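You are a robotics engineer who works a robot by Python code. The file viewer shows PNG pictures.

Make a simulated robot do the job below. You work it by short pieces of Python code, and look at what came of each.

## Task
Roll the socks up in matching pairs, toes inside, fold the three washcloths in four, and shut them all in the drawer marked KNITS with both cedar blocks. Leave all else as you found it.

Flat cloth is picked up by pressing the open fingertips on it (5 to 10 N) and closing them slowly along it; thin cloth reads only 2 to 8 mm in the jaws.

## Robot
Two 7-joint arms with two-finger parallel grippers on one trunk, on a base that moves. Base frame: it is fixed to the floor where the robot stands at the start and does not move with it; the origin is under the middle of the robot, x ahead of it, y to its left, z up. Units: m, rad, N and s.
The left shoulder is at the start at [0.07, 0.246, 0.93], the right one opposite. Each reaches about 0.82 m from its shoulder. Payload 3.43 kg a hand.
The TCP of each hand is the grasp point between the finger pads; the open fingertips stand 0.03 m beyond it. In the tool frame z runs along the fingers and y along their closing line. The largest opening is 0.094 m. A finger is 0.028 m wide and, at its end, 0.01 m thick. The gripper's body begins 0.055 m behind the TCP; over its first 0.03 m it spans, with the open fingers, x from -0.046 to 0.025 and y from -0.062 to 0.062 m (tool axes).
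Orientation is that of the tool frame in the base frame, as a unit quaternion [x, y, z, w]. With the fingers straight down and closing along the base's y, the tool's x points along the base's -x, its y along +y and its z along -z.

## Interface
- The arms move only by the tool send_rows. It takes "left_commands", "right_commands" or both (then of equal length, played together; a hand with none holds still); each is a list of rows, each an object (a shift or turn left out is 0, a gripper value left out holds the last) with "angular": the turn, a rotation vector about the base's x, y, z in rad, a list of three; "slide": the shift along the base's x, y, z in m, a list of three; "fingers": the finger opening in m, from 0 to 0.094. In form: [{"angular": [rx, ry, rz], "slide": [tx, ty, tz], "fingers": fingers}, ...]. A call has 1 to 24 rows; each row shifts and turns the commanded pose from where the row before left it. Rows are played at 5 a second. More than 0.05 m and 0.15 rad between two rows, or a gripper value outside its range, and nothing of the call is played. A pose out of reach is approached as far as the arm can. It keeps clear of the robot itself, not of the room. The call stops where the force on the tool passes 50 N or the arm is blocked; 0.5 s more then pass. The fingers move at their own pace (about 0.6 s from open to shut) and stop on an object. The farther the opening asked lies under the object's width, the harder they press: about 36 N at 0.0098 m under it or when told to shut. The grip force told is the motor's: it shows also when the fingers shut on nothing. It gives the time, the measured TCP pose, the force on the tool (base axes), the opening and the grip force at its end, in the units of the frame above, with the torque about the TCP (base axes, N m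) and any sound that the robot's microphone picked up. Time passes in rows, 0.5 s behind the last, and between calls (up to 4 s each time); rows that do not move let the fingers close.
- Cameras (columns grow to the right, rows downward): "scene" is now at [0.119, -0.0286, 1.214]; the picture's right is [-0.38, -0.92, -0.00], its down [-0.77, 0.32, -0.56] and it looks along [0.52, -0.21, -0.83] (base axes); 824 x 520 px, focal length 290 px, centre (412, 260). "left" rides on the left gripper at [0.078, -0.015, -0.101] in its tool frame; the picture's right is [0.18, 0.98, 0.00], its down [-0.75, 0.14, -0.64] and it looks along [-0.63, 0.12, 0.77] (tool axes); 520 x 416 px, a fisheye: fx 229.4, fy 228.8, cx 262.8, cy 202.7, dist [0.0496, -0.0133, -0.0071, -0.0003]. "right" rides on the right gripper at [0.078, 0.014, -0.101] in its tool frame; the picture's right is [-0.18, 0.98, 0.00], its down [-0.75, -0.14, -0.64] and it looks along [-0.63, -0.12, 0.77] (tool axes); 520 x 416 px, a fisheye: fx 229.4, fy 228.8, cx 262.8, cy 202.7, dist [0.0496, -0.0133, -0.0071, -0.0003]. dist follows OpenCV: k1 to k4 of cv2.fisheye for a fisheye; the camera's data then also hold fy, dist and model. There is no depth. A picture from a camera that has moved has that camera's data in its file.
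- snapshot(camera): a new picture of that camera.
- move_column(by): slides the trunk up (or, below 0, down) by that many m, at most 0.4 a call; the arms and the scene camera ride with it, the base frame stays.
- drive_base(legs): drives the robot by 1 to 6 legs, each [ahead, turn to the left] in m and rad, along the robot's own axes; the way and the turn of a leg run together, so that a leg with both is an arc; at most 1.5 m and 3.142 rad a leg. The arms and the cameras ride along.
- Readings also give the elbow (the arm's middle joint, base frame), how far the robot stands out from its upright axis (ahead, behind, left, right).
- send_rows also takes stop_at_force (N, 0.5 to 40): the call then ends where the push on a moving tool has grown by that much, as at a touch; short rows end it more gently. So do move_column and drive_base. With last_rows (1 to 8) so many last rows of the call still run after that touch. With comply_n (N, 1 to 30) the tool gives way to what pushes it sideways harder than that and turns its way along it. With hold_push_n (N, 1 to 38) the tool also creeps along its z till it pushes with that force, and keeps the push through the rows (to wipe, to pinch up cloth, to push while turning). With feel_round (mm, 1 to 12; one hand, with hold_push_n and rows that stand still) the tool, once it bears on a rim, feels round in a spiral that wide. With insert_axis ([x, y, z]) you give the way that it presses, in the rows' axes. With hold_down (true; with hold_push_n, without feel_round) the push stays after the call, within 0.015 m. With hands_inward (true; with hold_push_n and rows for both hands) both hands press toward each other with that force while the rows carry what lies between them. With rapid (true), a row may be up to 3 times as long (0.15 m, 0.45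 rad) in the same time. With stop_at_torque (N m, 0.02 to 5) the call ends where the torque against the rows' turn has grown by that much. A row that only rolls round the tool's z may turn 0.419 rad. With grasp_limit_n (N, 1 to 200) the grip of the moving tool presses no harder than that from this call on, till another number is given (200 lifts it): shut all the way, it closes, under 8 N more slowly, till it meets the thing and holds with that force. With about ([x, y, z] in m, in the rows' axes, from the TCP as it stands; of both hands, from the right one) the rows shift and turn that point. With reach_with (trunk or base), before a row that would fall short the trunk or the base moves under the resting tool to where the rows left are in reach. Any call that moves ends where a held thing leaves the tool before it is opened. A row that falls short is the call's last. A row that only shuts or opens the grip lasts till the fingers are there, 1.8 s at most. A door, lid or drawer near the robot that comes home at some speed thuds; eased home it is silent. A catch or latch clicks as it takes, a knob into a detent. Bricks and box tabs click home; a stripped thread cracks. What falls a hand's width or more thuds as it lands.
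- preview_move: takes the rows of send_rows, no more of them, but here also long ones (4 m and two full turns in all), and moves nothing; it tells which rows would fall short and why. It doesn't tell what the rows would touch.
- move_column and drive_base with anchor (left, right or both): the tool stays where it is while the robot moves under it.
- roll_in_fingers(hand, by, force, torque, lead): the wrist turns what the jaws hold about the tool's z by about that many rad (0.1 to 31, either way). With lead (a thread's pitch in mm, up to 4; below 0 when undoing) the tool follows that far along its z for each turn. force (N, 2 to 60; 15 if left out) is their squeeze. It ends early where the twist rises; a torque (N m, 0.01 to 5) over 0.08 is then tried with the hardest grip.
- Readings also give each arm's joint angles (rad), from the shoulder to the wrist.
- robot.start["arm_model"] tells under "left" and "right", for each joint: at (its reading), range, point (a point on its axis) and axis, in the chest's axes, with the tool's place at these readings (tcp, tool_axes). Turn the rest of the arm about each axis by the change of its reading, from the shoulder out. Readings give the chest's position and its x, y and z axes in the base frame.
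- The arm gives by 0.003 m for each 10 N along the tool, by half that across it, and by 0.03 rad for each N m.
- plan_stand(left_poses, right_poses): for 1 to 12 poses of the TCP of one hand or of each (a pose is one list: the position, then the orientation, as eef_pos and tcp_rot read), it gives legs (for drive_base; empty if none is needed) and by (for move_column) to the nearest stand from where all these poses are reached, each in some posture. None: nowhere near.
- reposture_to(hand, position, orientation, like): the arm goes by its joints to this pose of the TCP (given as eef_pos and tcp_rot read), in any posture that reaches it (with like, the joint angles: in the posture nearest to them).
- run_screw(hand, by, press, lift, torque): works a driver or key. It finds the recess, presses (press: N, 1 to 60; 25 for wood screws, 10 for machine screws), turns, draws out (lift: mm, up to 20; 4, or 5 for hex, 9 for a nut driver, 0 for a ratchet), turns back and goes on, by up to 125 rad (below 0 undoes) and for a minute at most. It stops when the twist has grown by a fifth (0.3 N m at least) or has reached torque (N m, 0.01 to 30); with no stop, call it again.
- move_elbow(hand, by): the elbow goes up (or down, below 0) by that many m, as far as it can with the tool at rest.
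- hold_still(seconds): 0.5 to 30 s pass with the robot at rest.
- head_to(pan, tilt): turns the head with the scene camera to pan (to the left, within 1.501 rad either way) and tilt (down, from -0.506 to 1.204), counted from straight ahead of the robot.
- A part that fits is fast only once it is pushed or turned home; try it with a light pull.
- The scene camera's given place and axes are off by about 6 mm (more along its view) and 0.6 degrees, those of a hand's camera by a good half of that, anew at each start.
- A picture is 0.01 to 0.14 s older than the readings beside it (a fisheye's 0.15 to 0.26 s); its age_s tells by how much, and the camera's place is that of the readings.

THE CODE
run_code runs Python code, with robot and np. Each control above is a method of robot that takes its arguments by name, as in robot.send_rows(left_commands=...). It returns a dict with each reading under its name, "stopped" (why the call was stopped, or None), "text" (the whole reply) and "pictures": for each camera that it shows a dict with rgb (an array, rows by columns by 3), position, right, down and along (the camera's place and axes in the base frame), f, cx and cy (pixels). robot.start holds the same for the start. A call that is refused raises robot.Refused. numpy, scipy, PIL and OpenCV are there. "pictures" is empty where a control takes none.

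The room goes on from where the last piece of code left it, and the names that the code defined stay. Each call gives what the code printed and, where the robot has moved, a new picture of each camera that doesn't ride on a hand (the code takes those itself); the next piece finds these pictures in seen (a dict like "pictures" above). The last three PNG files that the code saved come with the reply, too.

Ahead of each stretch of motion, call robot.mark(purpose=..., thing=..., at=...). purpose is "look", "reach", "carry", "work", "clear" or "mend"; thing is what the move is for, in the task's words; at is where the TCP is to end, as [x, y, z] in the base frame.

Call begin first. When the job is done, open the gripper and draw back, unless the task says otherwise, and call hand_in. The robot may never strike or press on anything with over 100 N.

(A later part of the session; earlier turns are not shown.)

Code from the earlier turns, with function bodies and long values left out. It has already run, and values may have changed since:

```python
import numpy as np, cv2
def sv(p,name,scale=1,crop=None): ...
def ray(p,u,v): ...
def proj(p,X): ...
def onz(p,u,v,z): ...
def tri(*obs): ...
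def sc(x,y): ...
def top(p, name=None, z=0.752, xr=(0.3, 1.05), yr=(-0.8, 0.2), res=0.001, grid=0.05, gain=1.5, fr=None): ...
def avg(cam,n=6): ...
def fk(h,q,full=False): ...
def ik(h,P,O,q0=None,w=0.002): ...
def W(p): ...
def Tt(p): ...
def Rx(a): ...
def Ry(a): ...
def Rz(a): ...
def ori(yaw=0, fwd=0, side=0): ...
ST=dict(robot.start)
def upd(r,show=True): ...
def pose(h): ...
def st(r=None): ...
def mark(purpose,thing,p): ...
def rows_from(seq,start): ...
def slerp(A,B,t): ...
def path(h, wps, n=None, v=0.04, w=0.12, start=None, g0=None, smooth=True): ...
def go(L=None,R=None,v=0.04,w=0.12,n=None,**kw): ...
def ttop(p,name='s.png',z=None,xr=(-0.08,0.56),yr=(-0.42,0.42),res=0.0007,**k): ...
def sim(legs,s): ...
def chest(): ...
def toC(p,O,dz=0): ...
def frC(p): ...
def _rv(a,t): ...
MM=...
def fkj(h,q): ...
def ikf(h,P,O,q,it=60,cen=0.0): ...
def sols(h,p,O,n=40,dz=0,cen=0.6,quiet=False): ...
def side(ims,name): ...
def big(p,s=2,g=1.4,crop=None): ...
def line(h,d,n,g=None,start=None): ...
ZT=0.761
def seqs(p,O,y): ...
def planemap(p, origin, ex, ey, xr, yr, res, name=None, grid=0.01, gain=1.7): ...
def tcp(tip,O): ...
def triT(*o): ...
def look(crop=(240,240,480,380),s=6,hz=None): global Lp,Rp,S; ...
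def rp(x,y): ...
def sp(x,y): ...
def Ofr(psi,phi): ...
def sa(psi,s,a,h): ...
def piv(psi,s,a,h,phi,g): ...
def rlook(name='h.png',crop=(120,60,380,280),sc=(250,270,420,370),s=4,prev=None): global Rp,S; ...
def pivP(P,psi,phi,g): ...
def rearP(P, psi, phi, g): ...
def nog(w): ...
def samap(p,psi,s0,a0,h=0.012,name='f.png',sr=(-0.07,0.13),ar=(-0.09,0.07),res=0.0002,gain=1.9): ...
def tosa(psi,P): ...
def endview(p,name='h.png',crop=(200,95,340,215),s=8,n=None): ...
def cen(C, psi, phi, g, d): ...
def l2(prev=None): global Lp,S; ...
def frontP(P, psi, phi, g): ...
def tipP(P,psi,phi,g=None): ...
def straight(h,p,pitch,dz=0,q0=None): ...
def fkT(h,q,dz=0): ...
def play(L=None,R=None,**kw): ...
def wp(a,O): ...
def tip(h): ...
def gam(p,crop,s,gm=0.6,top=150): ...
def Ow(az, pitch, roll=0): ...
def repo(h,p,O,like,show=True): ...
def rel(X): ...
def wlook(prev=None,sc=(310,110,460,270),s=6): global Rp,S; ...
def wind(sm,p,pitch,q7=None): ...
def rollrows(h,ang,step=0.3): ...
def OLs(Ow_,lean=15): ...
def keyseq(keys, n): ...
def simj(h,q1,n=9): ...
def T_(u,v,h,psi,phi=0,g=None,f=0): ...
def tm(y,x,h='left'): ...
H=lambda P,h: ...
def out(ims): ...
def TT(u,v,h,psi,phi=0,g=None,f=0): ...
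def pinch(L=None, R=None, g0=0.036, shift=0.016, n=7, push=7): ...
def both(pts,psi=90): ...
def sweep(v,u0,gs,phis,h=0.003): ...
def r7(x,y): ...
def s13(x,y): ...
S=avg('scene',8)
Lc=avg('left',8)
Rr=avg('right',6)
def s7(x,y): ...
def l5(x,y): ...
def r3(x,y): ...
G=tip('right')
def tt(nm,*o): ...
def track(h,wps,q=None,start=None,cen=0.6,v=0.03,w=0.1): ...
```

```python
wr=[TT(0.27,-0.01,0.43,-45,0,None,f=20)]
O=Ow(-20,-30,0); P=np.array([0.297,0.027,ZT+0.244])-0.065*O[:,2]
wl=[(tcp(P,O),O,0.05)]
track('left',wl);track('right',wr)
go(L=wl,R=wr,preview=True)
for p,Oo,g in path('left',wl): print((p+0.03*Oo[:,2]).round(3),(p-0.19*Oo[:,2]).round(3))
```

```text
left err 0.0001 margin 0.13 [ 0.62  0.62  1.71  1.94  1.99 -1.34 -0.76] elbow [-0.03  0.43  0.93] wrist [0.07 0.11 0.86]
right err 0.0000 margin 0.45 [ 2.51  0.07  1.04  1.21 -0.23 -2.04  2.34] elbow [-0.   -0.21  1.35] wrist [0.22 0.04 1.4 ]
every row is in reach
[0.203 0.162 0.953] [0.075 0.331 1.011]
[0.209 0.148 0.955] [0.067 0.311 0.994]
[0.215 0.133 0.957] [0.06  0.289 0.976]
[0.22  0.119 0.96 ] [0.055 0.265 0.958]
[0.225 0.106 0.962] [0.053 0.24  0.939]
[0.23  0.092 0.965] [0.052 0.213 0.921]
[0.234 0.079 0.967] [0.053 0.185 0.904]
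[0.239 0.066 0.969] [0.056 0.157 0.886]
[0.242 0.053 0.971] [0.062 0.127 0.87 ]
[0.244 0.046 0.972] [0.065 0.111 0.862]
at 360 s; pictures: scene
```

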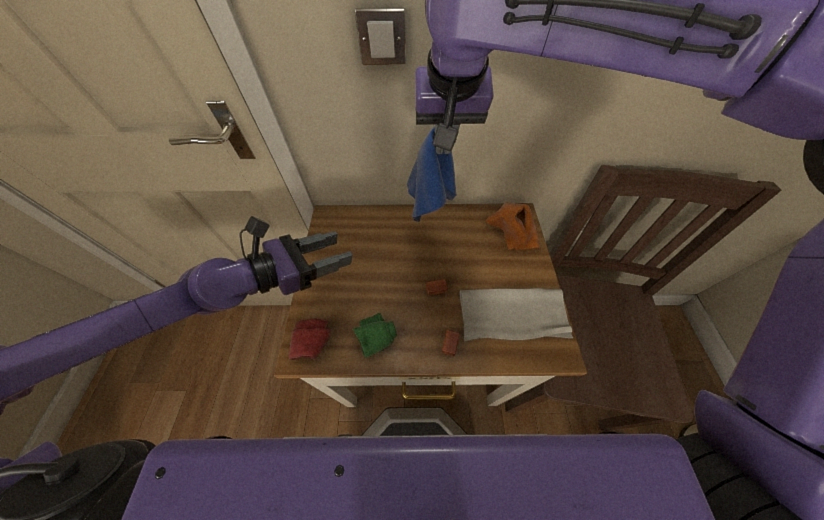

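```python
wr=[TT(0.27,-0.01,0.45,-45,0,None,f=20)]
O=Ow(-20,-28,0); P=np.array([0.297,0.027,ZT+0.264])-0.065*O[:,2]
wl=[(tcp(P,O),O,0.05)]
mark('reach','blue washcloth corner',wl[-1][0])
go(L=wl,R=wr,v=0.03,w=0.1)
```

```text
["left joints allow a turn about the tool's z of: [2.618, -4.014]", "right joints allow a turn about the tool's z of: [1.047, -5.934]"]
  L [0.2175 0.056  0.9808] z [ 0.83 -0.3   0.47] y [-0.34 -0.94 -0.01] gap 0.0499 gF 0.1 F [-3.0, -0.3, -0.1] q [ 0.7   0.66  1.67  2.04  2.13 -1.35 -0.84]
  R [ 0.2623 -0.0033  1.2394] z [ 0.24 -0.24 -0.94] y [ 0.71  0.71 -0.  ] gap 0.0026 gF 36.4 F [-0.5, 0.7, -0.3] q [ 2.57  0.02  0.97  1.14 -0.14 -2.06  2.28]
at 363 s; pictures: scene
```

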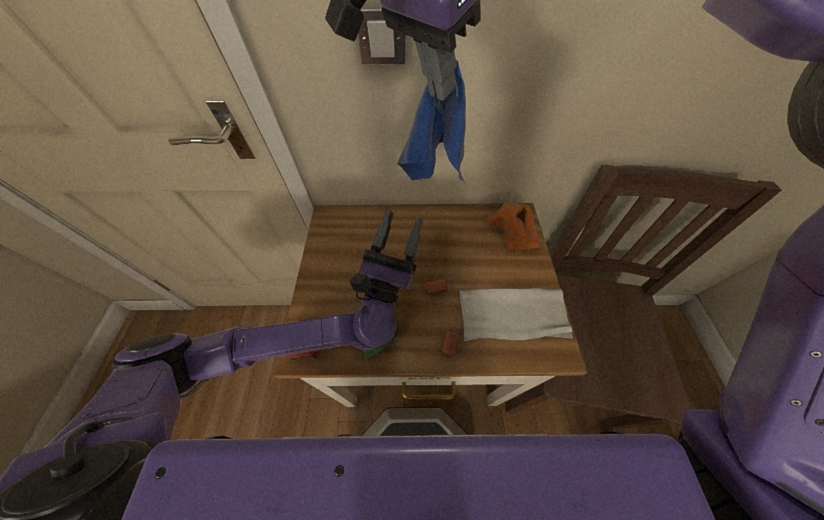

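```python
S=avg('scene',8); Lc=avg('left',8)
print(proj(S,W([0.297,0.027,ZT+0.264])),proj(Lc,W([0.297,0.027,ZT+0.264])))
out([gam(S,(360,60,490,210),6,0.75,200),gam(Lc,(130,20,400,260),4,0.75,200)])
```

```text
[415.4166507  179.33833387] [262.68988527 130.98426852]
at 364 s; pictures: p042.png
```

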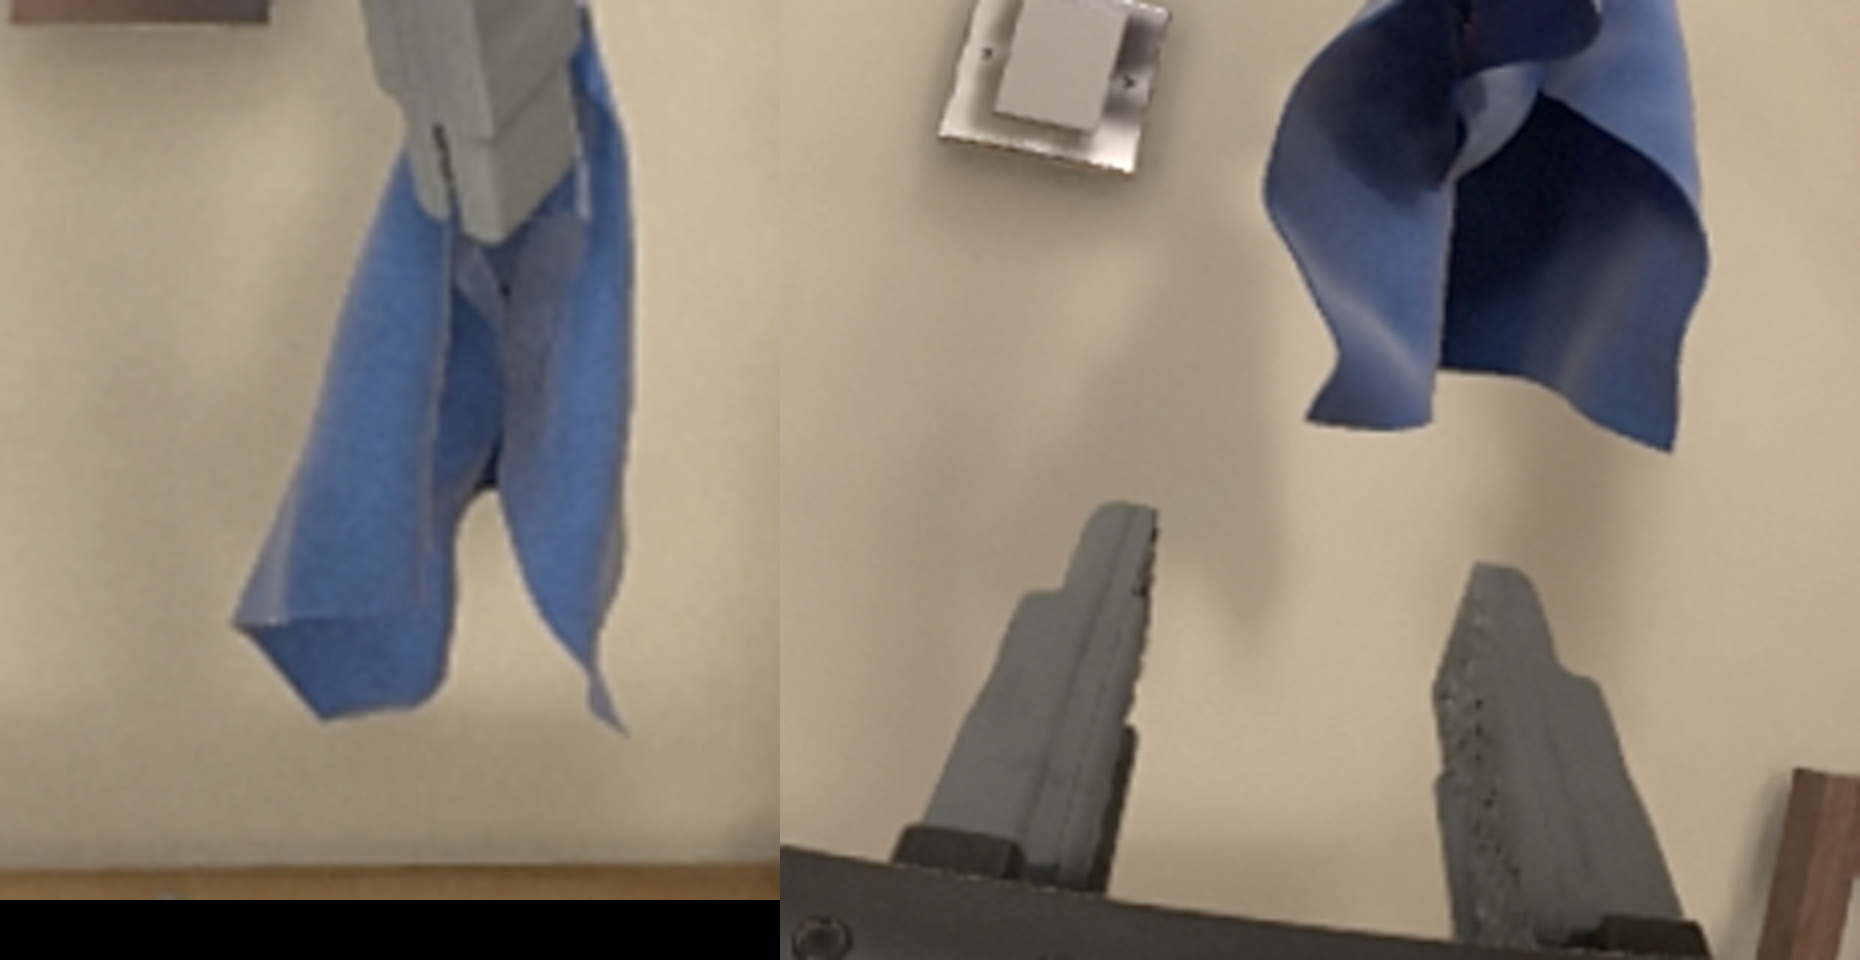

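```python
def s6(x,y): return (360+x/6-.5,60+y/6-.5)
def l4(x,y): return (130+(x-780)/4-.5,20+y/4-.5)
G=tip('right')
pL,OL=pose('left'); tL=tip('left')
def tt(nm,*o):
    X,e=triT(*o); print(nm,X,e,'h %.3f'%(X[2]-ZT),'dist %.3f'%np.linalg.norm(X-G),'in L tip frame',(OL.T@(X-tL)).round(3)); return X
P2=tt('P2',(S,*s6(322,720)),(Lc,*l4(1307,420)))
P4=tt('P4',(S,*s6(628,738)),(Lc,*l4(1672,452)))
im=gam(S,(360,60,490,210),6,0.75,200).copy(); il=gam(Lc,(130,20,400,260),4,0.75,200).copy()
pts=[(1337,355),(1300,275),(1265,195),(1370,429),(1432,425),(1445,368),(1540,380),(1610,422),(1678,370),(1690,320),(1710,265),(1660,165)]
for i,(x,y) in enumerate(pts):
    o,d=ray(Lc,*l4(x,y)); uv=proj(S,o+np.linspace(0.12,0.36,25)[:,None]*d); c=((uv+.5-[360,60])*6).astype(np.int32)
    col=[(255,0,0),(0,200,0),(255,255,0),(255,0,255),(0,255,255),(255,255,255)][i%6]
    cv2.polylines(im,[c],False,col,1); cv2.circle(il,(x-780,y),4,col,-1); cv2.putText(il,str(i),(x-770,y),0,0.6,col,2)
    for k in (4,8,12,16): cv2.circle(im,tuple(int(t) for t in c[k]),2,col,-1)
    cv2.putText(im,str(i),tuple(int(t) for t in c[6]),0,0.6,col,2)
out([im,il])
```

```text
P2 [0.2915 0.0316 1.0297] [0.0002, 0.0002] h 0.269 dist 0.188 in L tip frame [ 0.007 -0.002  0.062]
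P4 [ 0.2714 -0.0607  1.0417] [0.0014, 0.0014] h 0.281 dist 0.177 in L tip frame [0.012 0.091 0.078]
at 364 s; pictures: p043.png
```

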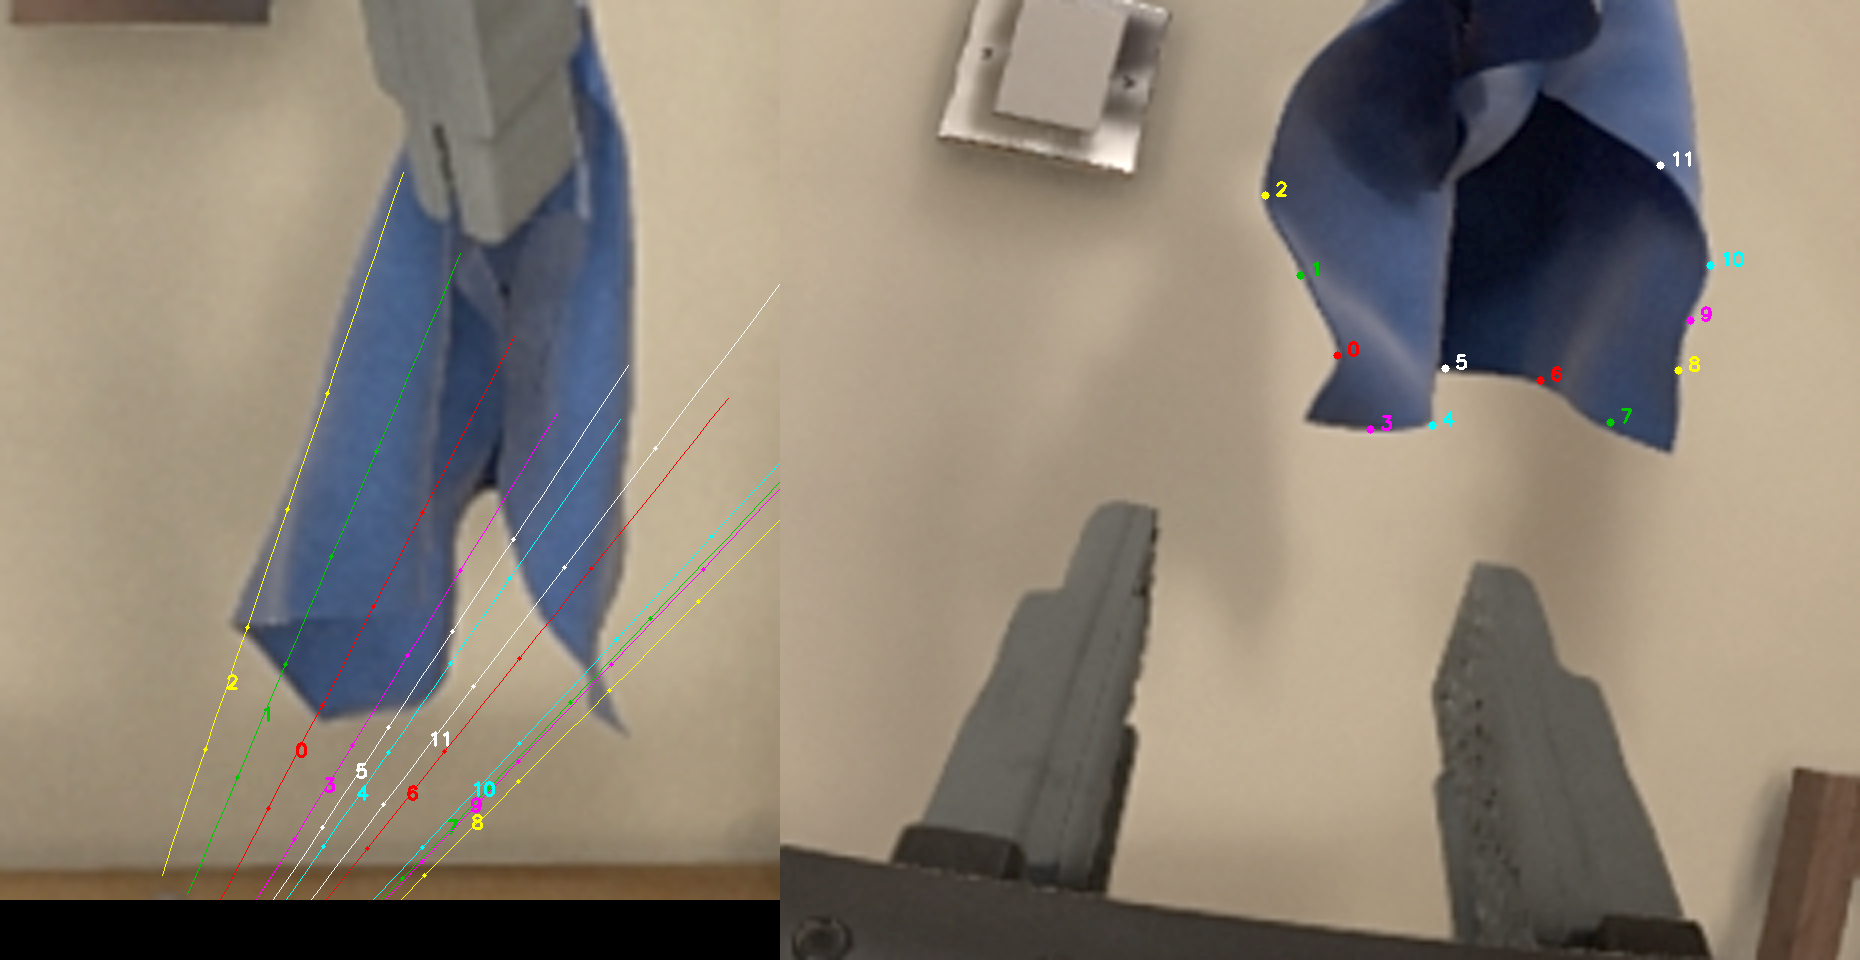

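```python
Q={}
for i,(sx,sy) in {0:(322,712),1:(283,670),2:(245,630),3:(375,712),4:(450,660),6:(600,560),7:(603,665),8:(602,697),9:(592,683),10:(585,672),11:(532,610)}.items():
    Q[i]=tt(str(i),(S,*s6(sx,sy)),(Lc,*l4(*pts[i])))
for nm,P,a,b in (('P2',P2,Q[0],Q[3]),('P4',P4,Q[9],Q[7])):
    e1=(a-P)/np.linalg.norm(a-P);e2=(b-P)/np.linalg.norm(b-P);n=np.cross(e1,e2)
    print(nm,'e1',e1.round(2),np.linalg.norm(a-P).round(3),'e2',e2.round(2),np.linalg.norm(b-P).round(3),'ang',np.degrees(np.arccos(e1@e2)).round(),'n',(n/np.linalg.norm(n)).round(2),'tool',(OL.T@e1).round(2),(OL.T@e2).round(2))
```

```text
0 [0.2804 0.0318 1.043 ] [0.0005, 0.0005] h 0.282 dist 0.174 in L tip frame [0.023 0.001 0.059]
1 [0.2812 0.0431 1.0581] [0.0, 0.0] h 0.297 dist 0.163 in L tip frame [ 0.038 -0.01   0.063]
2 [0.2809 0.0538 1.073 ] [0.0002, 0.0002] h 0.312 dist 0.153 in L tip frame [ 0.053 -0.02   0.066]
3 [0.2936 0.0148 1.0311] [0.0003, 0.0003] h 0.270 dist 0.183 in L tip frame [0.005 0.013 0.069]
4 [ 0.3087 -0.0096  1.0384] [0.0004, 0.0004] h 0.277 dist 0.177 in L tip frame [0.001 0.031 0.092]
6 [ 0.3258 -0.0549  1.0632] [0.0001, 0.0001] h 0.302 dist 0.164 in L tip frame [0.008 0.067 0.132]
7 [ 0.293  -0.0551  1.0497] [0.0004, 0.0004] h 0.289 dist 0.169 in L tip frame [0.01  0.079 0.098]
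8 [ 0.2656 -0.0506  1.0612] [0.0001, 0.0001] h 0.300 dist 0.155 in L tip frame [0.033 0.084 0.08 ]
9 [ 0.2591 -0.0457  1.0719] [0.0002, 0.0002] h 0.311 dist 0.144 in L tip frame [0.047 0.081 0.078]
10 [ 0.2507 -0.0414  1.0832] [0.0001, 0.0001] h 0.322 dist 0.133 in L tip frame [0.061 0.08  0.075]
11 [ 0.2531 -0.0247  1.1021] [0.0, 0.0] h 0.341 dist 0.111 in L tip frame [0.079 0.063 0.081]
P2 e1 [-0.64  0.01  0.77] 0.017 e2 [ 0.12 -0.99  0.08] 0.017 ang 92.0 n [0.76 0.15 0.63] tool [ 0.96  0.2  -0.18] [-0.13  0.89  0.44]
P4 e1 [-0.34  0.42  0.84] 0.036 e2 [0.91 0.24 0.34] 0.024 ang 86.0 n [-0.06  0.88 -0.46] tool [ 0.96 -0.28 -0.02] [-0.07 -0.53  0.84]
at 364 s; pictures: none, as the robot has not moved
```

```python
def rel(h,d,g=None,O2=None):
    p,O=pose(h); t=tip(h)+O@np.array(d); O2=O if O2 is None else O2; return (tcp(t,O2),O2,g)
wl=[rel('left',[0.014,0.06,0.03],0.044),rel('left',[0.021,0.084,0.062],0.04),rel('left',[0.022,0.084,0.098],0.036)]
mark('reach','blue washcloth corner',wl[-1][0])
go(L=wl,v=0.028)
S=avg('scene',4); Lc=avg('left',4)
out([gam(S,(390,100,520,250),6,0.75,200),gam(Lc,(160,40,380,260),4,0.75,200)])
```

```text
["left joints allow a turn about the tool's z of: [2.269, -4.363]"]
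  L [ 0.2612 -0.0495  1.0456] z [ 0.83 -0.3   0.47] y [-0.34 -0.94 -0.  ] gap 0.0371 gF 0.0 F [-3.2, -0.9, -0.6] q [ 0.84  0.29  1.76  1.81  2.31 -1.27 -1.07]
  R [ 0.2621 -0.0032  1.2392] z [ 0.24 -0.24 -0.94] y [ 0.71  0.71 -0.  ] gap 0.0026 gF 35.8 F [-0.9, 0.1, -0.3] q [ 2.57  0.02  0.97  1.14 -0.14 -2.06  2.28]
at 366 s; pictures: scene, p044.png
```

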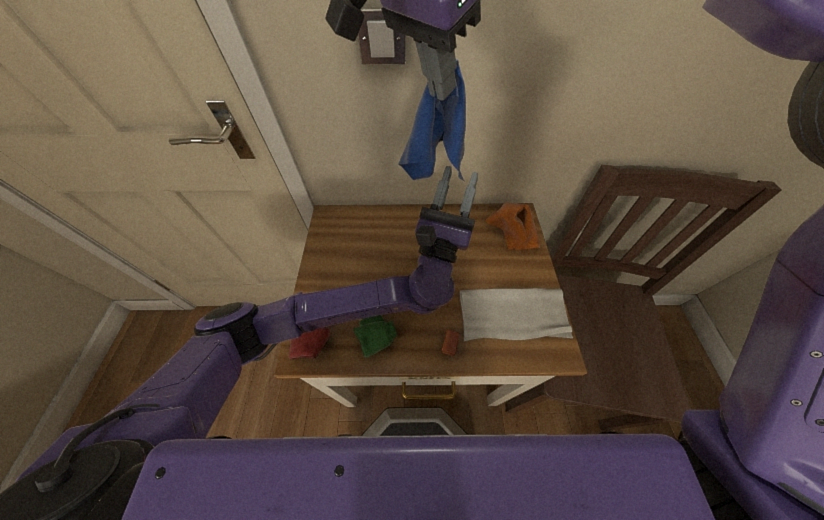

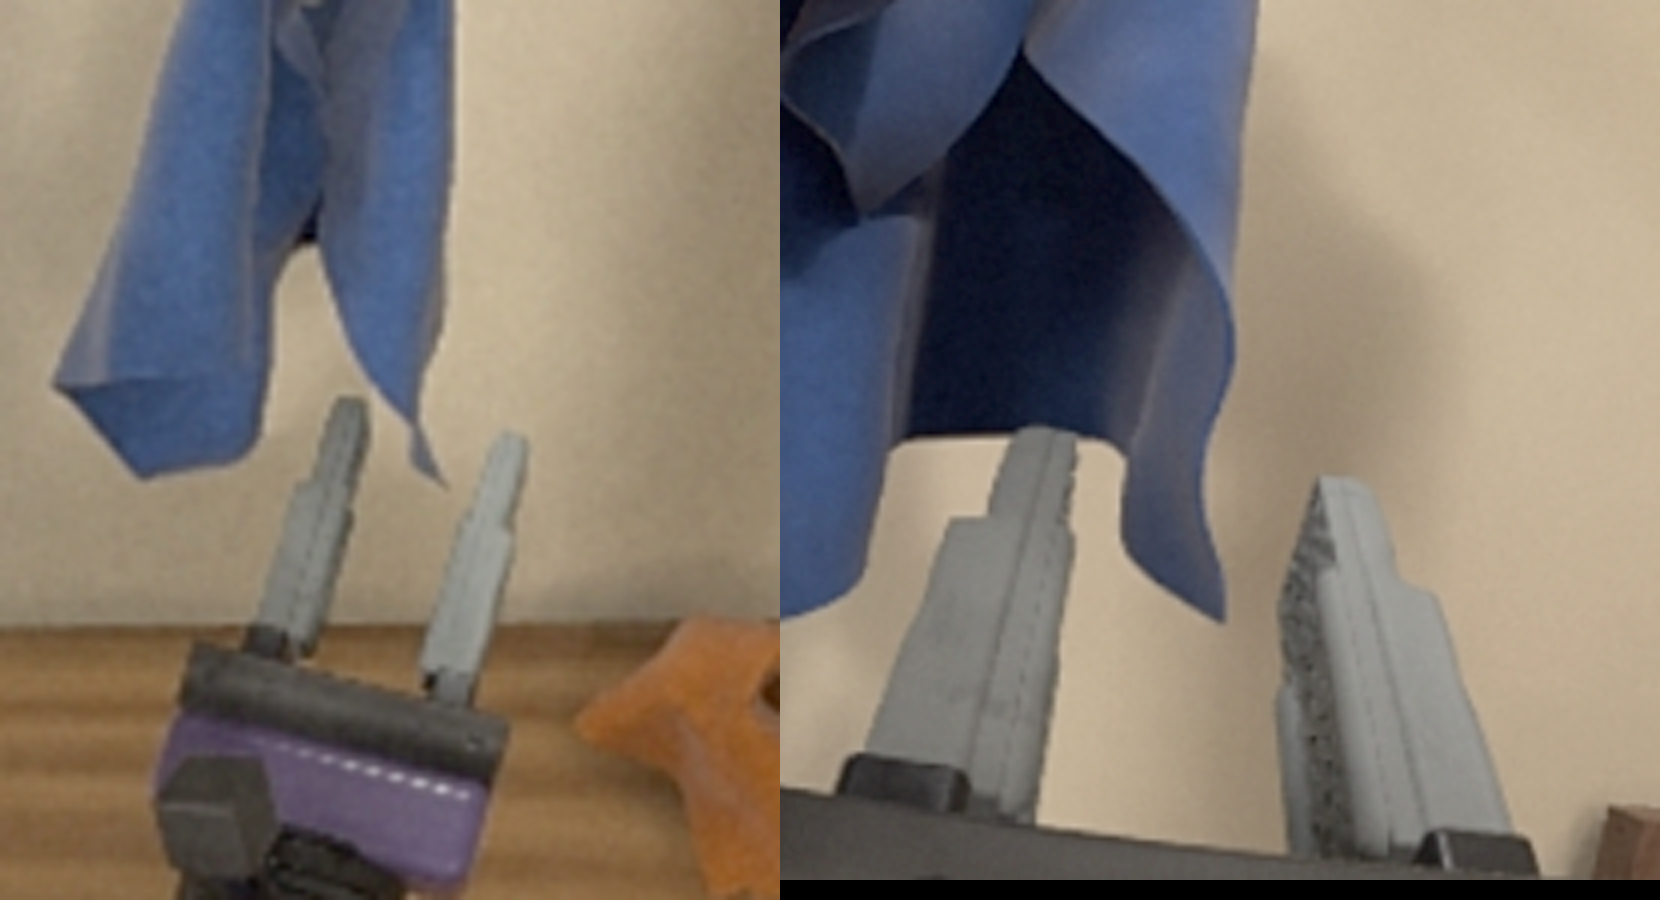

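```python
X,e=triT((S,390+445/6-.5,100+488/6-.5),(Lc,270.5,195)); p,O=pose('left'); print(O.T@(X-tip('left')),e)
play(L=[(p,O,0.0)])
def spheres(h,p,O,g=0.03):
    sy=-0.015 if h=='left' else 0.014
    L_=[([0,s*(g/2+0.006),z],0.015) for s in(-1,1) for z in (0.018,-0.005,-0.03)]+[([-0.01,y,z],0.038) for y in (-0.035,0,0.035) for z in (-0.08,-0.11)]+[([0,0,-0.15],0.04),([0,0,-0.19],0.05),([0.088,sy,-0.11],0.026),([0.055,sy,-0.14],0.015)]
    return np.array([p+O@np.array(a) for a,r in L_]),np.array([r for a,r in L_])
def clear(a,b,verbose=False):
    qa=np.array(ST['left_joint angles']);qb=np.array(ST['right_joint angles']);res=[]
    for (p1,O1,g1),(p2,O2,g2) in zip(a,b):
        SS=[];es=[]
        for h,p_,O_,g_ in (('left',p1,O1,g1),('right',p2,O2,g2)):
            P,OO=toC(p_,O_,0); q,e,ps=ikf(h,P,OO,qa if h=='left' else qb,30,0.6); es.append(e)
            if h=='left': qa=q
            else: qb=q
            c,r=spheres(h,p_,O_,g_ or 0.01); el,wr_=frC(ps[3]),frC(ps[5]); c=np.r_[c,[el+(wr_-el)*t for t in np.linspace(0,0.9,6)]]; r=np.r_[r,[0.06,0.05,0.045,0.045,0.04,0.04]]; SS.append((c,r))
        D=np.linalg.norm(SS[0][0][:,None]-SS[1][0][None],axis=2)-SS[0][1][:,None]-SS[1][1][None]
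        res.append([D.min(),np.linalg.norm(p1+0.02*O1[:,2]-p2-0.02*O2[:,2]),max(es)]+[(c[6:,2]-r[6:]).min()-ZT for c,r in SS]+[max((c[:,0]+r).max() for c,r in SS)])
    res=np.array(res)
    if verbose: print(res.round(3))
    print('min gap %.3f  ik err %.4f  low L %.3f R %.3f  umax %.3f'%(res[:,0].min(),res[:,2].max(),res[:,3].min(),res[:,4].min(),res[:,5].max()),qa.round(2),qb.round(2)); return res
def WP(u,v,h,O,g=None): return (tcp([u,v,ZT+h],O),O,g)
wl=[WP(0.245,0.05,0.385,Ow(-70,45))]; wr=[TT(0.305,-0.08,0.36,5,0,None,f=30)]
a=path('left',wl,n=14);b=path('right',wr,n=14); print(len(a),len(b))
wl2=[WP(0.27,0.09,0.395,Ow(-90,85))]; wr2=[TT(0.285,-0.125,0.33,25,0,0.04,f=45),TT(0.245,-0.15,0.22,75,0,0.05,f=88)]
b2=path('right',wr2,start=b[-1][:2],g0=0.03); a2=path('left',wl2,n=len(b2),start=a[-1][:2])
r=clear(a+a2,b+b2,True)
```

```text
[-0.00799686  0.00640991 -0.01853436] [0.0003, 0.0003]
["left joints allow a turn about the tool's z of: [2.269, -4.363]"]
  L [ 0.2603 -0.0496  1.0456] z [ 0.83 -0.3   0.47] y [-0.34 -0.94 -0.  ] gap 0.002 gF 36.2 F [-3.3, -0.6, -0.9] q [ 0.84  0.29  1.76  1.82  2.31 -1.28 -1.07]
  R [ 0.2621 -0.0032  1.2393] z [ 0.24 -0.24 -0.94] y [ 0.71  0.71 -0.  ] gap 0.0026 gF 35.5 F [-0.9, 0.4, -0.6] q [ 2.57  0.02  0.97  1.14 -0.14 -2.06  2.28]
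14 14
[[0.133 0.164 0.    0.105 0.515 0.311]
 [0.116 0.146 0.    0.105 0.508 0.31 ]
 [0.101 0.13  0.    0.122 0.5   0.308]
 [0.081 0.115 0.023 0.153 0.493 0.307]
 [0.053 0.102 0.094 0.179 0.485 0.305]
 [0.034 0.091 0.164 0.21  0.478 0.304]
 [0.029 0.085 0.228 0.246 0.469 0.302]
 [0.039 0.084 0.257 0.322 0.46  0.304]
 [0.052 0.088 0.    0.34  0.451 0.306]
 [0.052 0.097 0.    0.357 0.442 0.307]
 [0.058 0.109 0.    0.375 0.433 0.309]
 [0.067 0.124 0.    0.392 0.424 0.311]
 [0.07  0.141 0.    0.409 0.416 0.313]
 [0.072 0.15  0.    0.41  0.411 0.315]
 [0.077 0.157 0.    0.408 0.402 0.314]
 [0.09  0.17  0.    0.41  0.384 0.311]
 [0.108 0.184 0.    0.414 0.366 0.308]
 [0.129 0.198 0.    0.418 0.348 0.305]
 [0.148 0.209 0.    0.423 0.327 0.306]
 [0.165 0.217 0.    0.428 0.304 0.311]
 [0.176 0.226 0.    0.434 0.281 0.315]
 [0.187 0.236 0.    0.439 0.258 0.319]
 [0.199 0.246 0.    0.445 0.235 0.323]
 [0.213 0.257 0.    0.452 0.212 0.327]
 [0.227 0.269 0.    0.456 0.189 0.33 ]
 [0.241 0.28  0.    0.459 0.166 0.334]
 [0.257 0.293 0.    0.462 0.143 0.338]
 [0.273 0.306 0.    0.464 0.122 0.341]
 [0.281 0.312 0.    0.466 0.111 0.343]]
min gap 0.029  ik err 0.2570  low L 0.105 R 0.111  umax 0.343 [ 2.26  0.31  1.27  1.22  1.57  2.06 -1.39] [ 1.42  1.36  1.34  1.84  0.41 -0.98 -1.75]
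at 367 s; pictures: scene
```

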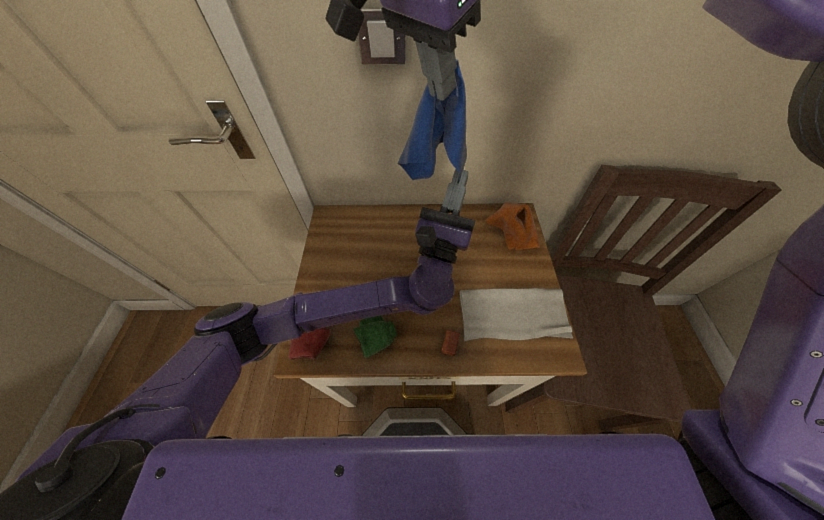

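```python
def azp(O):
    z=O[:,2]; az=np.degrees(np.arctan2(z[1],z[0])); pt=np.degrees(np.arcsin(-z[2])); R_=Ow(az,pt).T@O; return np.round([az,pt,np.degrees(np.arctan2(R_[1,0],R_[0,0]))])
q0=np.array(ST['left_joint angles']); q1=np.array([2.0,0.45,1.4,1.45,1.6,1.9,-1.35])
for t in np.linspace(0,1,9):
    p,O,ps=fkT('left',q0+(q1-q0)*t); print((p+0.03*O[:,2]).round(2),azp(O))
for mid in [(-65,-15),(-75,-10),(-60,-5),(-80,-20)]:
    wl=[WP(0.265,-0.02,0.31,Ow(*mid)),WP(0.245,0.05,0.385,Ow(-85,40))]
    print(mid); track('left',wl); go(L=wl,preview=True)
```

```text
[ 0.29 -0.06  1.06] [-20. -28.   0.]
[ 0.28 -0.12  1.07] [-42. -25.  11.]
[ 0.27 -0.16  1.06] [-60. -16.  21.]
[ 0.26 -0.18  1.04] [-73.  -2.  27.]
[ 0.25 -0.16  1.01] [-82.  15.  29.]
[ 0.25 -0.12  0.99] [-87.  33.  27.]
[ 0.25 -0.06  0.99] [-92.  50.  21.]
[0.25 0.01 1.01] [-102.   65.    6.]
[0.24 0.07 1.06] [-130.   74.  -31.]
(-65, -15)
left err 0.0000 margin 0.44 [ 2.52  0.63  0.83  1.74  0.14 -0.98  2.35] elbow [-0.03  0.43  1.32] wrist [0.23 0.22 1.29]
every row is in reach
(-75, -10)
left err 0.0000 margin 0.44 [ 2.52  0.63  0.83  1.74  0.14 -0.98  2.35] elbow [-0.03  0.43  1.32] wrist [0.23 0.22 1.29]
every row is in reach
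(-60, -5)
left err 0.0000 margin 0.33 [ 1.87  0.8   1.66  1.74  1.92  1.25 -0.91] elbow [0.03 0.47 1.19] wrist [0.23 0.22 1.29]
every row is in reach
(-80, -20)
left err 0.0000 margin 0.45 [ 2.52  0.63  0.83  1.74  0.13 -0.98  2.35] elbow [-0.03  0.43  1.32] wrist [0.23 0.22 1.29]
every row is in reach
at 367 s; pictures: scene
```

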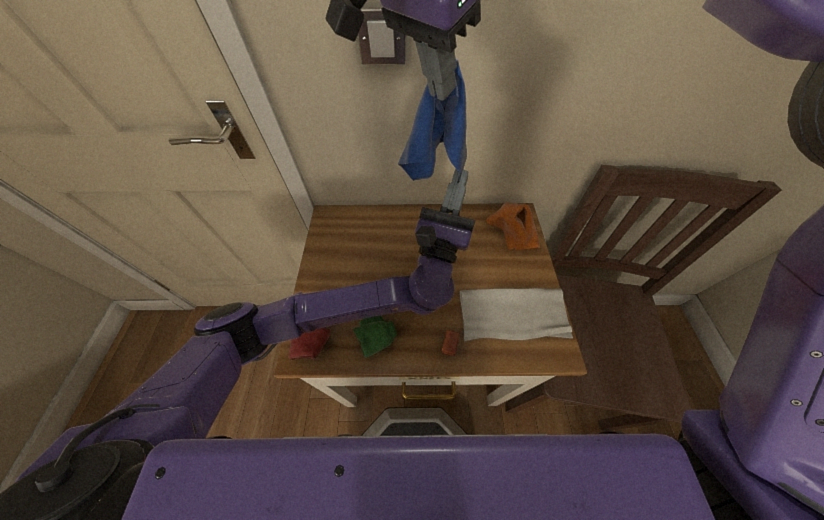

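```python
wl=[WP(0.262,-0.015,0.31,Ow(-59,-4)),WP(0.245,0.05,0.385,Ow(-85,40))]; wr=[TT(0.305,-0.075,0.365,5,0,None,f=30)]
a=path('left',wl,n=17);b=path('right',wr,n=17); print(len(a),len(b))
wl2=[WP(0.27,0.09,0.395,Ow(-90,85))]; wr2=[TT(0.285,-0.125,0.33,25,0,0.04,f=45),TT(0.245,-0.15,0.22,75,0,0.05,f=88)]
b2=path('right',wr2,start=b[-1][:2],g0=0.035); a2=path('left',wl2,n=len(b2),start=a[-1][:2])
r=clear(a+a2,b+b2,True)
play(L=a,R=b,preview=True)
```

```text
17 17
[[0.137 0.167 0.    0.106 0.516 0.311]
 [0.128 0.158 0.    0.11  0.51  0.31 ]
 [0.119 0.148 0.    0.125 0.504 0.309]
 [0.112 0.14  0.    0.153 0.499 0.308]
 [0.105 0.133 0.    0.194 0.493 0.307]
 [0.098 0.126 0.    0.217 0.487 0.305]
 [0.092 0.121 0.    0.231 0.481 0.304]
 [0.088 0.118 0.    0.244 0.475 0.303]
 [0.078 0.109 0.    0.271 0.468 0.303]
 [0.07  0.103 0.    0.289 0.461 0.304]
 [0.065 0.101 0.    0.308 0.454 0.306]
 [0.065 0.102 0.    0.324 0.447 0.307]
 [0.068 0.106 0.    0.331 0.44  0.308]
 [0.074 0.114 0.    0.342 0.433 0.31 ]
 [0.075 0.125 0.    0.354 0.427 0.311]
 [0.073 0.138 0.    0.367 0.42  0.314]
 [0.074 0.145 0.    0.374 0.416 0.315]
 [0.079 0.152 0.    0.378 0.407 0.314]
 [0.092 0.166 0.    0.386 0.388 0.314]
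 [0.11  0.182 0.    0.394 0.368 0.316]
 [0.132 0.198 0.    0.402 0.348 0.318]
 [0.15  0.209 0.    0.409 0.327 0.321]
 [0.167 0.217 0.    0.417 0.304 0.323]
 [0.177 0.226 0.    0.425 0.281 0.326]
 [0.189 0.236 0.    0.432 0.258 0.328]
 [0.201 0.246 0.    0.44  0.235 0.33 ]
 [0.214 0.257 0.    0.448 0.212 0.333]
 [0.227 0.269 0.    0.455 0.189 0.335]
 [0.242 0.281 0.    0.459 0.166 0.337]
 [0.257 0.293 0.    0.462 0.143 0.34 ]
 [0.273 0.306 0.    0.464 0.122 0.342]
 [0.281 0.312 0.    0.466 0.111 0.343]]
min gap 0.065  ik err 0.0000  low L 0.106 R 0.111  umax 0.343 [ 2.26  0.31  1.27  1.22  1.57  2.06 -1.39] [ 1.42  1.36  1.34  1.84  0.41 -0.98 -1.75]
every row is in reach
at 367 s; pictures: scene
```

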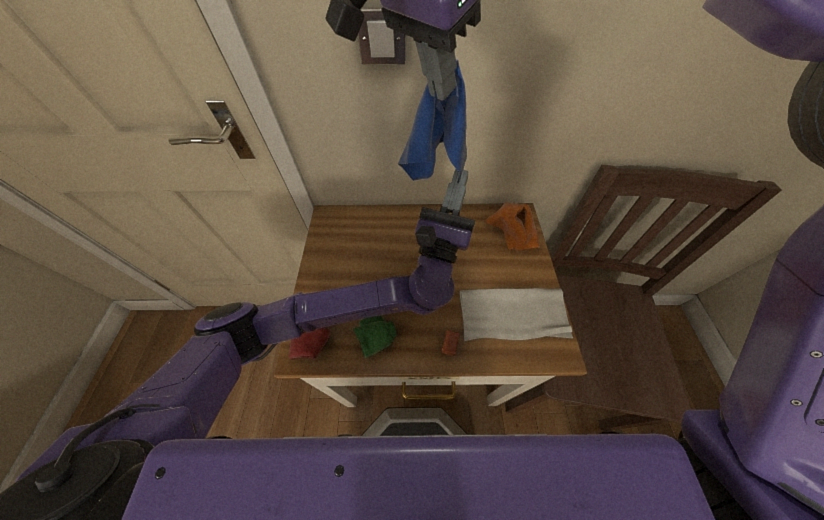

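```python
wr=[TT(0.30,-0.064,0.368,5,0,None,f=30)]
b=path('right',wr,n=17)
mark('work','blue washcloth: hang it from its corner',a[-1][0])
play(L=a,R=b)
S=avg('scene',3); Lc=avg('left',2)
out([gam(S,(300,40,540,250),4,0.75,200),gam(Lc,(60,0,460,330),2.5,0.75,200)])
```

```text
["left joints allow a turn about the tool's z of: [2.094, -4.363]", "right joints allow a turn about the tool's z of: [2.269, -5.061]"]
  L [0.2442 0.0725 1.1645] z [ 0.07 -0.76 -0.65] y [-1.   -0.09  0.  ] gap 0.002 gF 36.2 F [1.4, 0.1, -1.6] q [ 2.23  0.76  1.2   1.73  2.32  1.08 -1.06]
  R [ 0.2849 -0.0651  1.155 ] z [ 0.5   0.05 -0.87] y [-0.08  1.    0.01] gap 0.0026 gF 36.0 F [-1.4, 2.4, 0.8] q [ 2.38  0.58  1.18  1.76 -0.92 -1.49  1.46]
at 372 s; pictures: scene, p045.png
```

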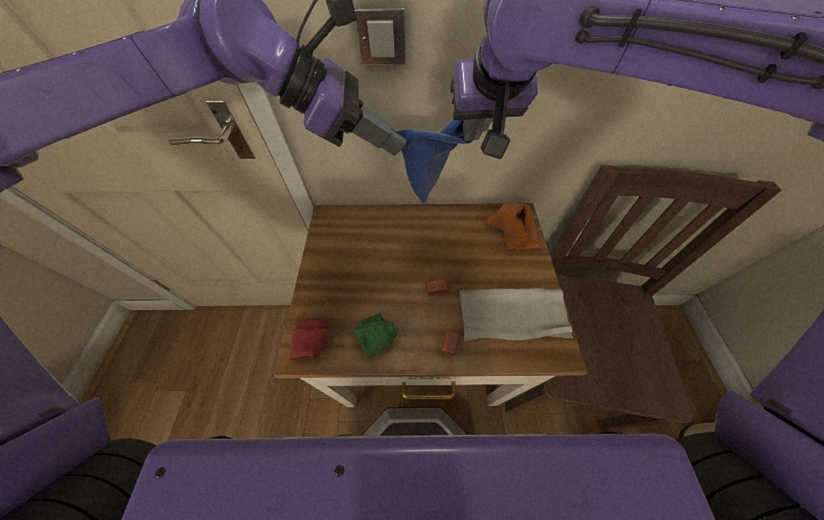

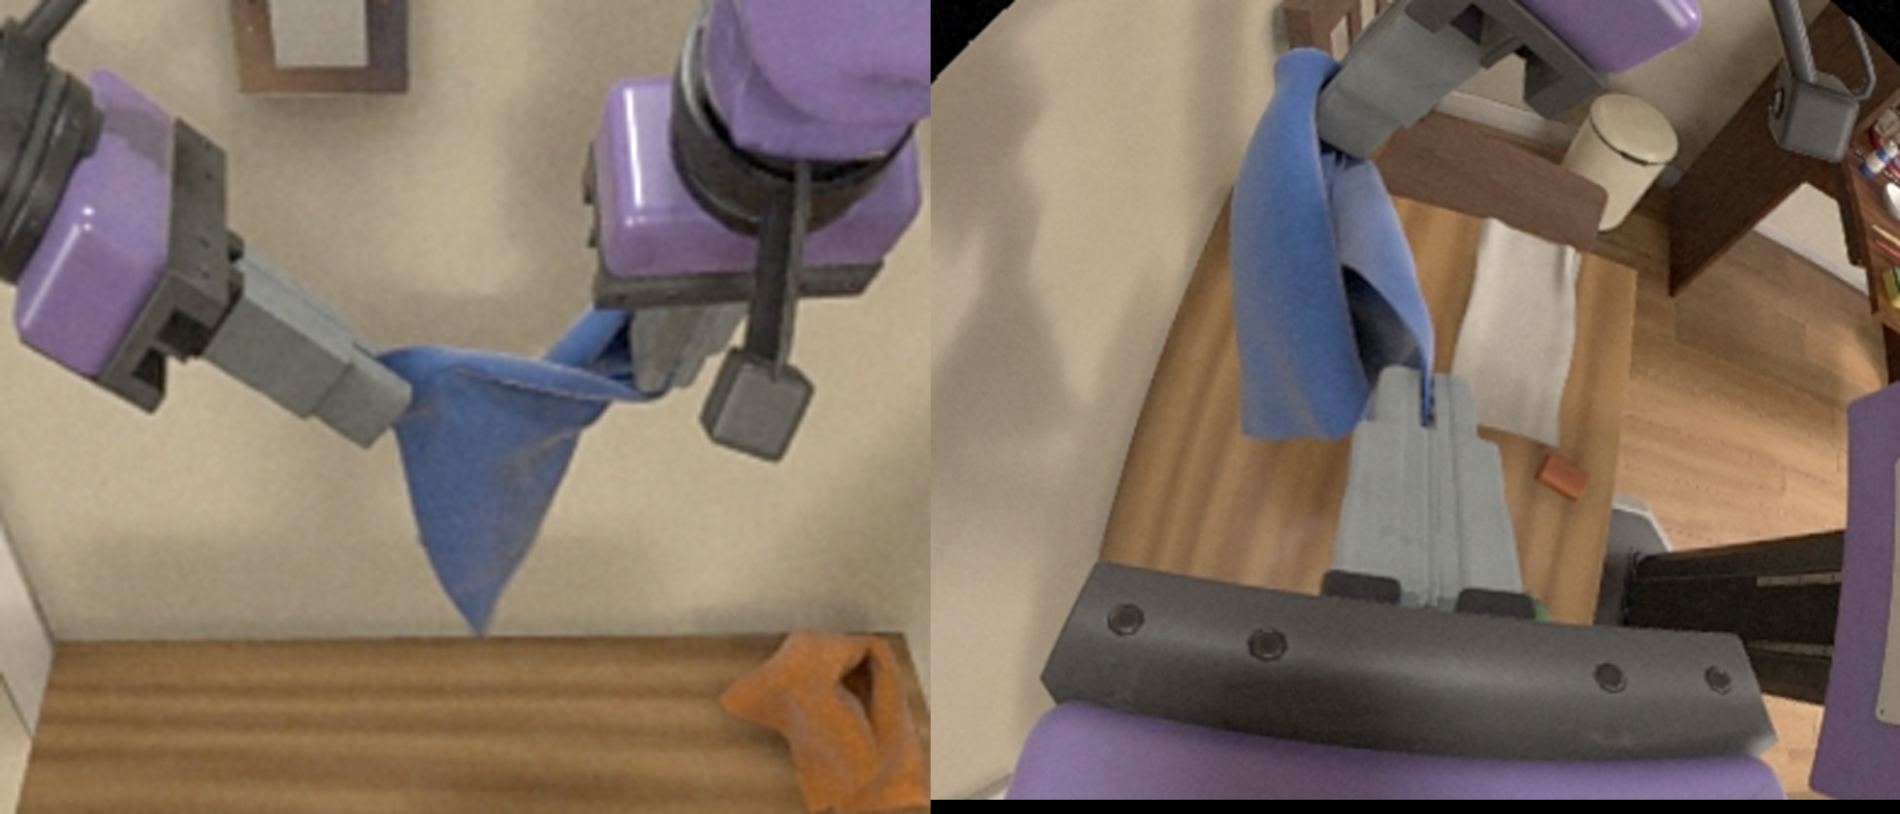

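```python
Lcol=Lc
wl2=[WP(0.27,0.09,0.395,Ow(-90,85))]; wr2=[TT(0.28,-0.12,0.34,25,0,0.05,f=45),TT(0.245,-0.16,0.22,75,0,0.05,f=88)]
p,O=pose('right'); b2=[(p,O,0.04)]+path('right',wr2,g0=0.045); a2=line('left',[0,0,0],1)+path('left',wl2,n=len(b2)-1)
mark('reach','blue washcloth: second corner',b2[-1][0])
play(L=a2,R=b2)
```

```text
["left joints allow a turn about the tool's z of: [1.571, -4.887]", "right joints allow a turn about the tool's z of: [5.061, -1.222]"]
  L [0.2697 0.093  1.1862] z [ 0.   -0.09 -1.  ] y [-1.  0. -0.] gap 0.002 gF 36.3 F [-1.3, -0.1, 0.7] q [ 2.45  0.22  0.96  1.22  1.93  1.89 -1.44]
  R [ 0.237  -0.19    0.9818] z [ 0.26  0.96 -0.03] y [-0.96  0.26  0.  ] gap 0.0487 gF 0.1 F [-0.2, 1.0, -1.5] q [ 1.49  1.37  1.27  1.83  0.43 -1.02 -1.75]
at 376 s; pictures: scene
```

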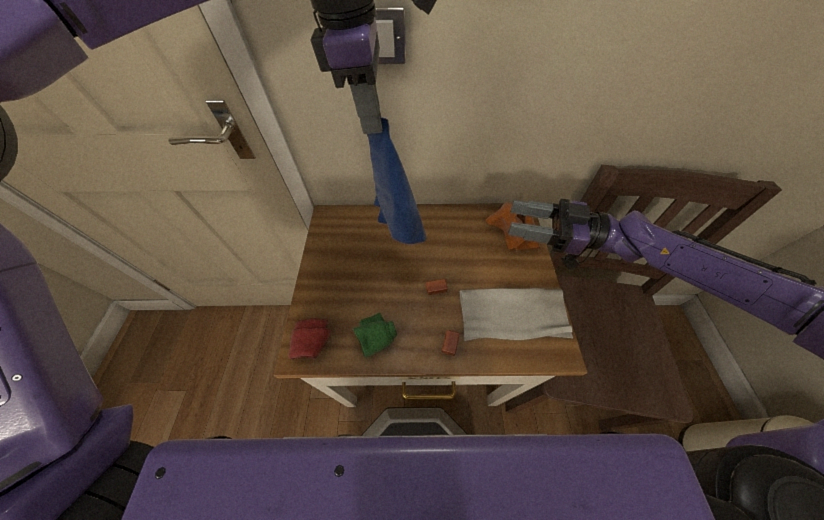

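```python
S=avg('scene',8); Lc=avg('left',4); Rr=avg('right',8)
out([gam(S,(320,80,480,280),4.5,0.75,200),gam(Rr,(100,0,420,330),3,0.75,200)])
out([gam(Lc,(100,0,420,300),3,0.75,200)])
```

```text
at 380 s; pictures: p046.png, p047.png
```

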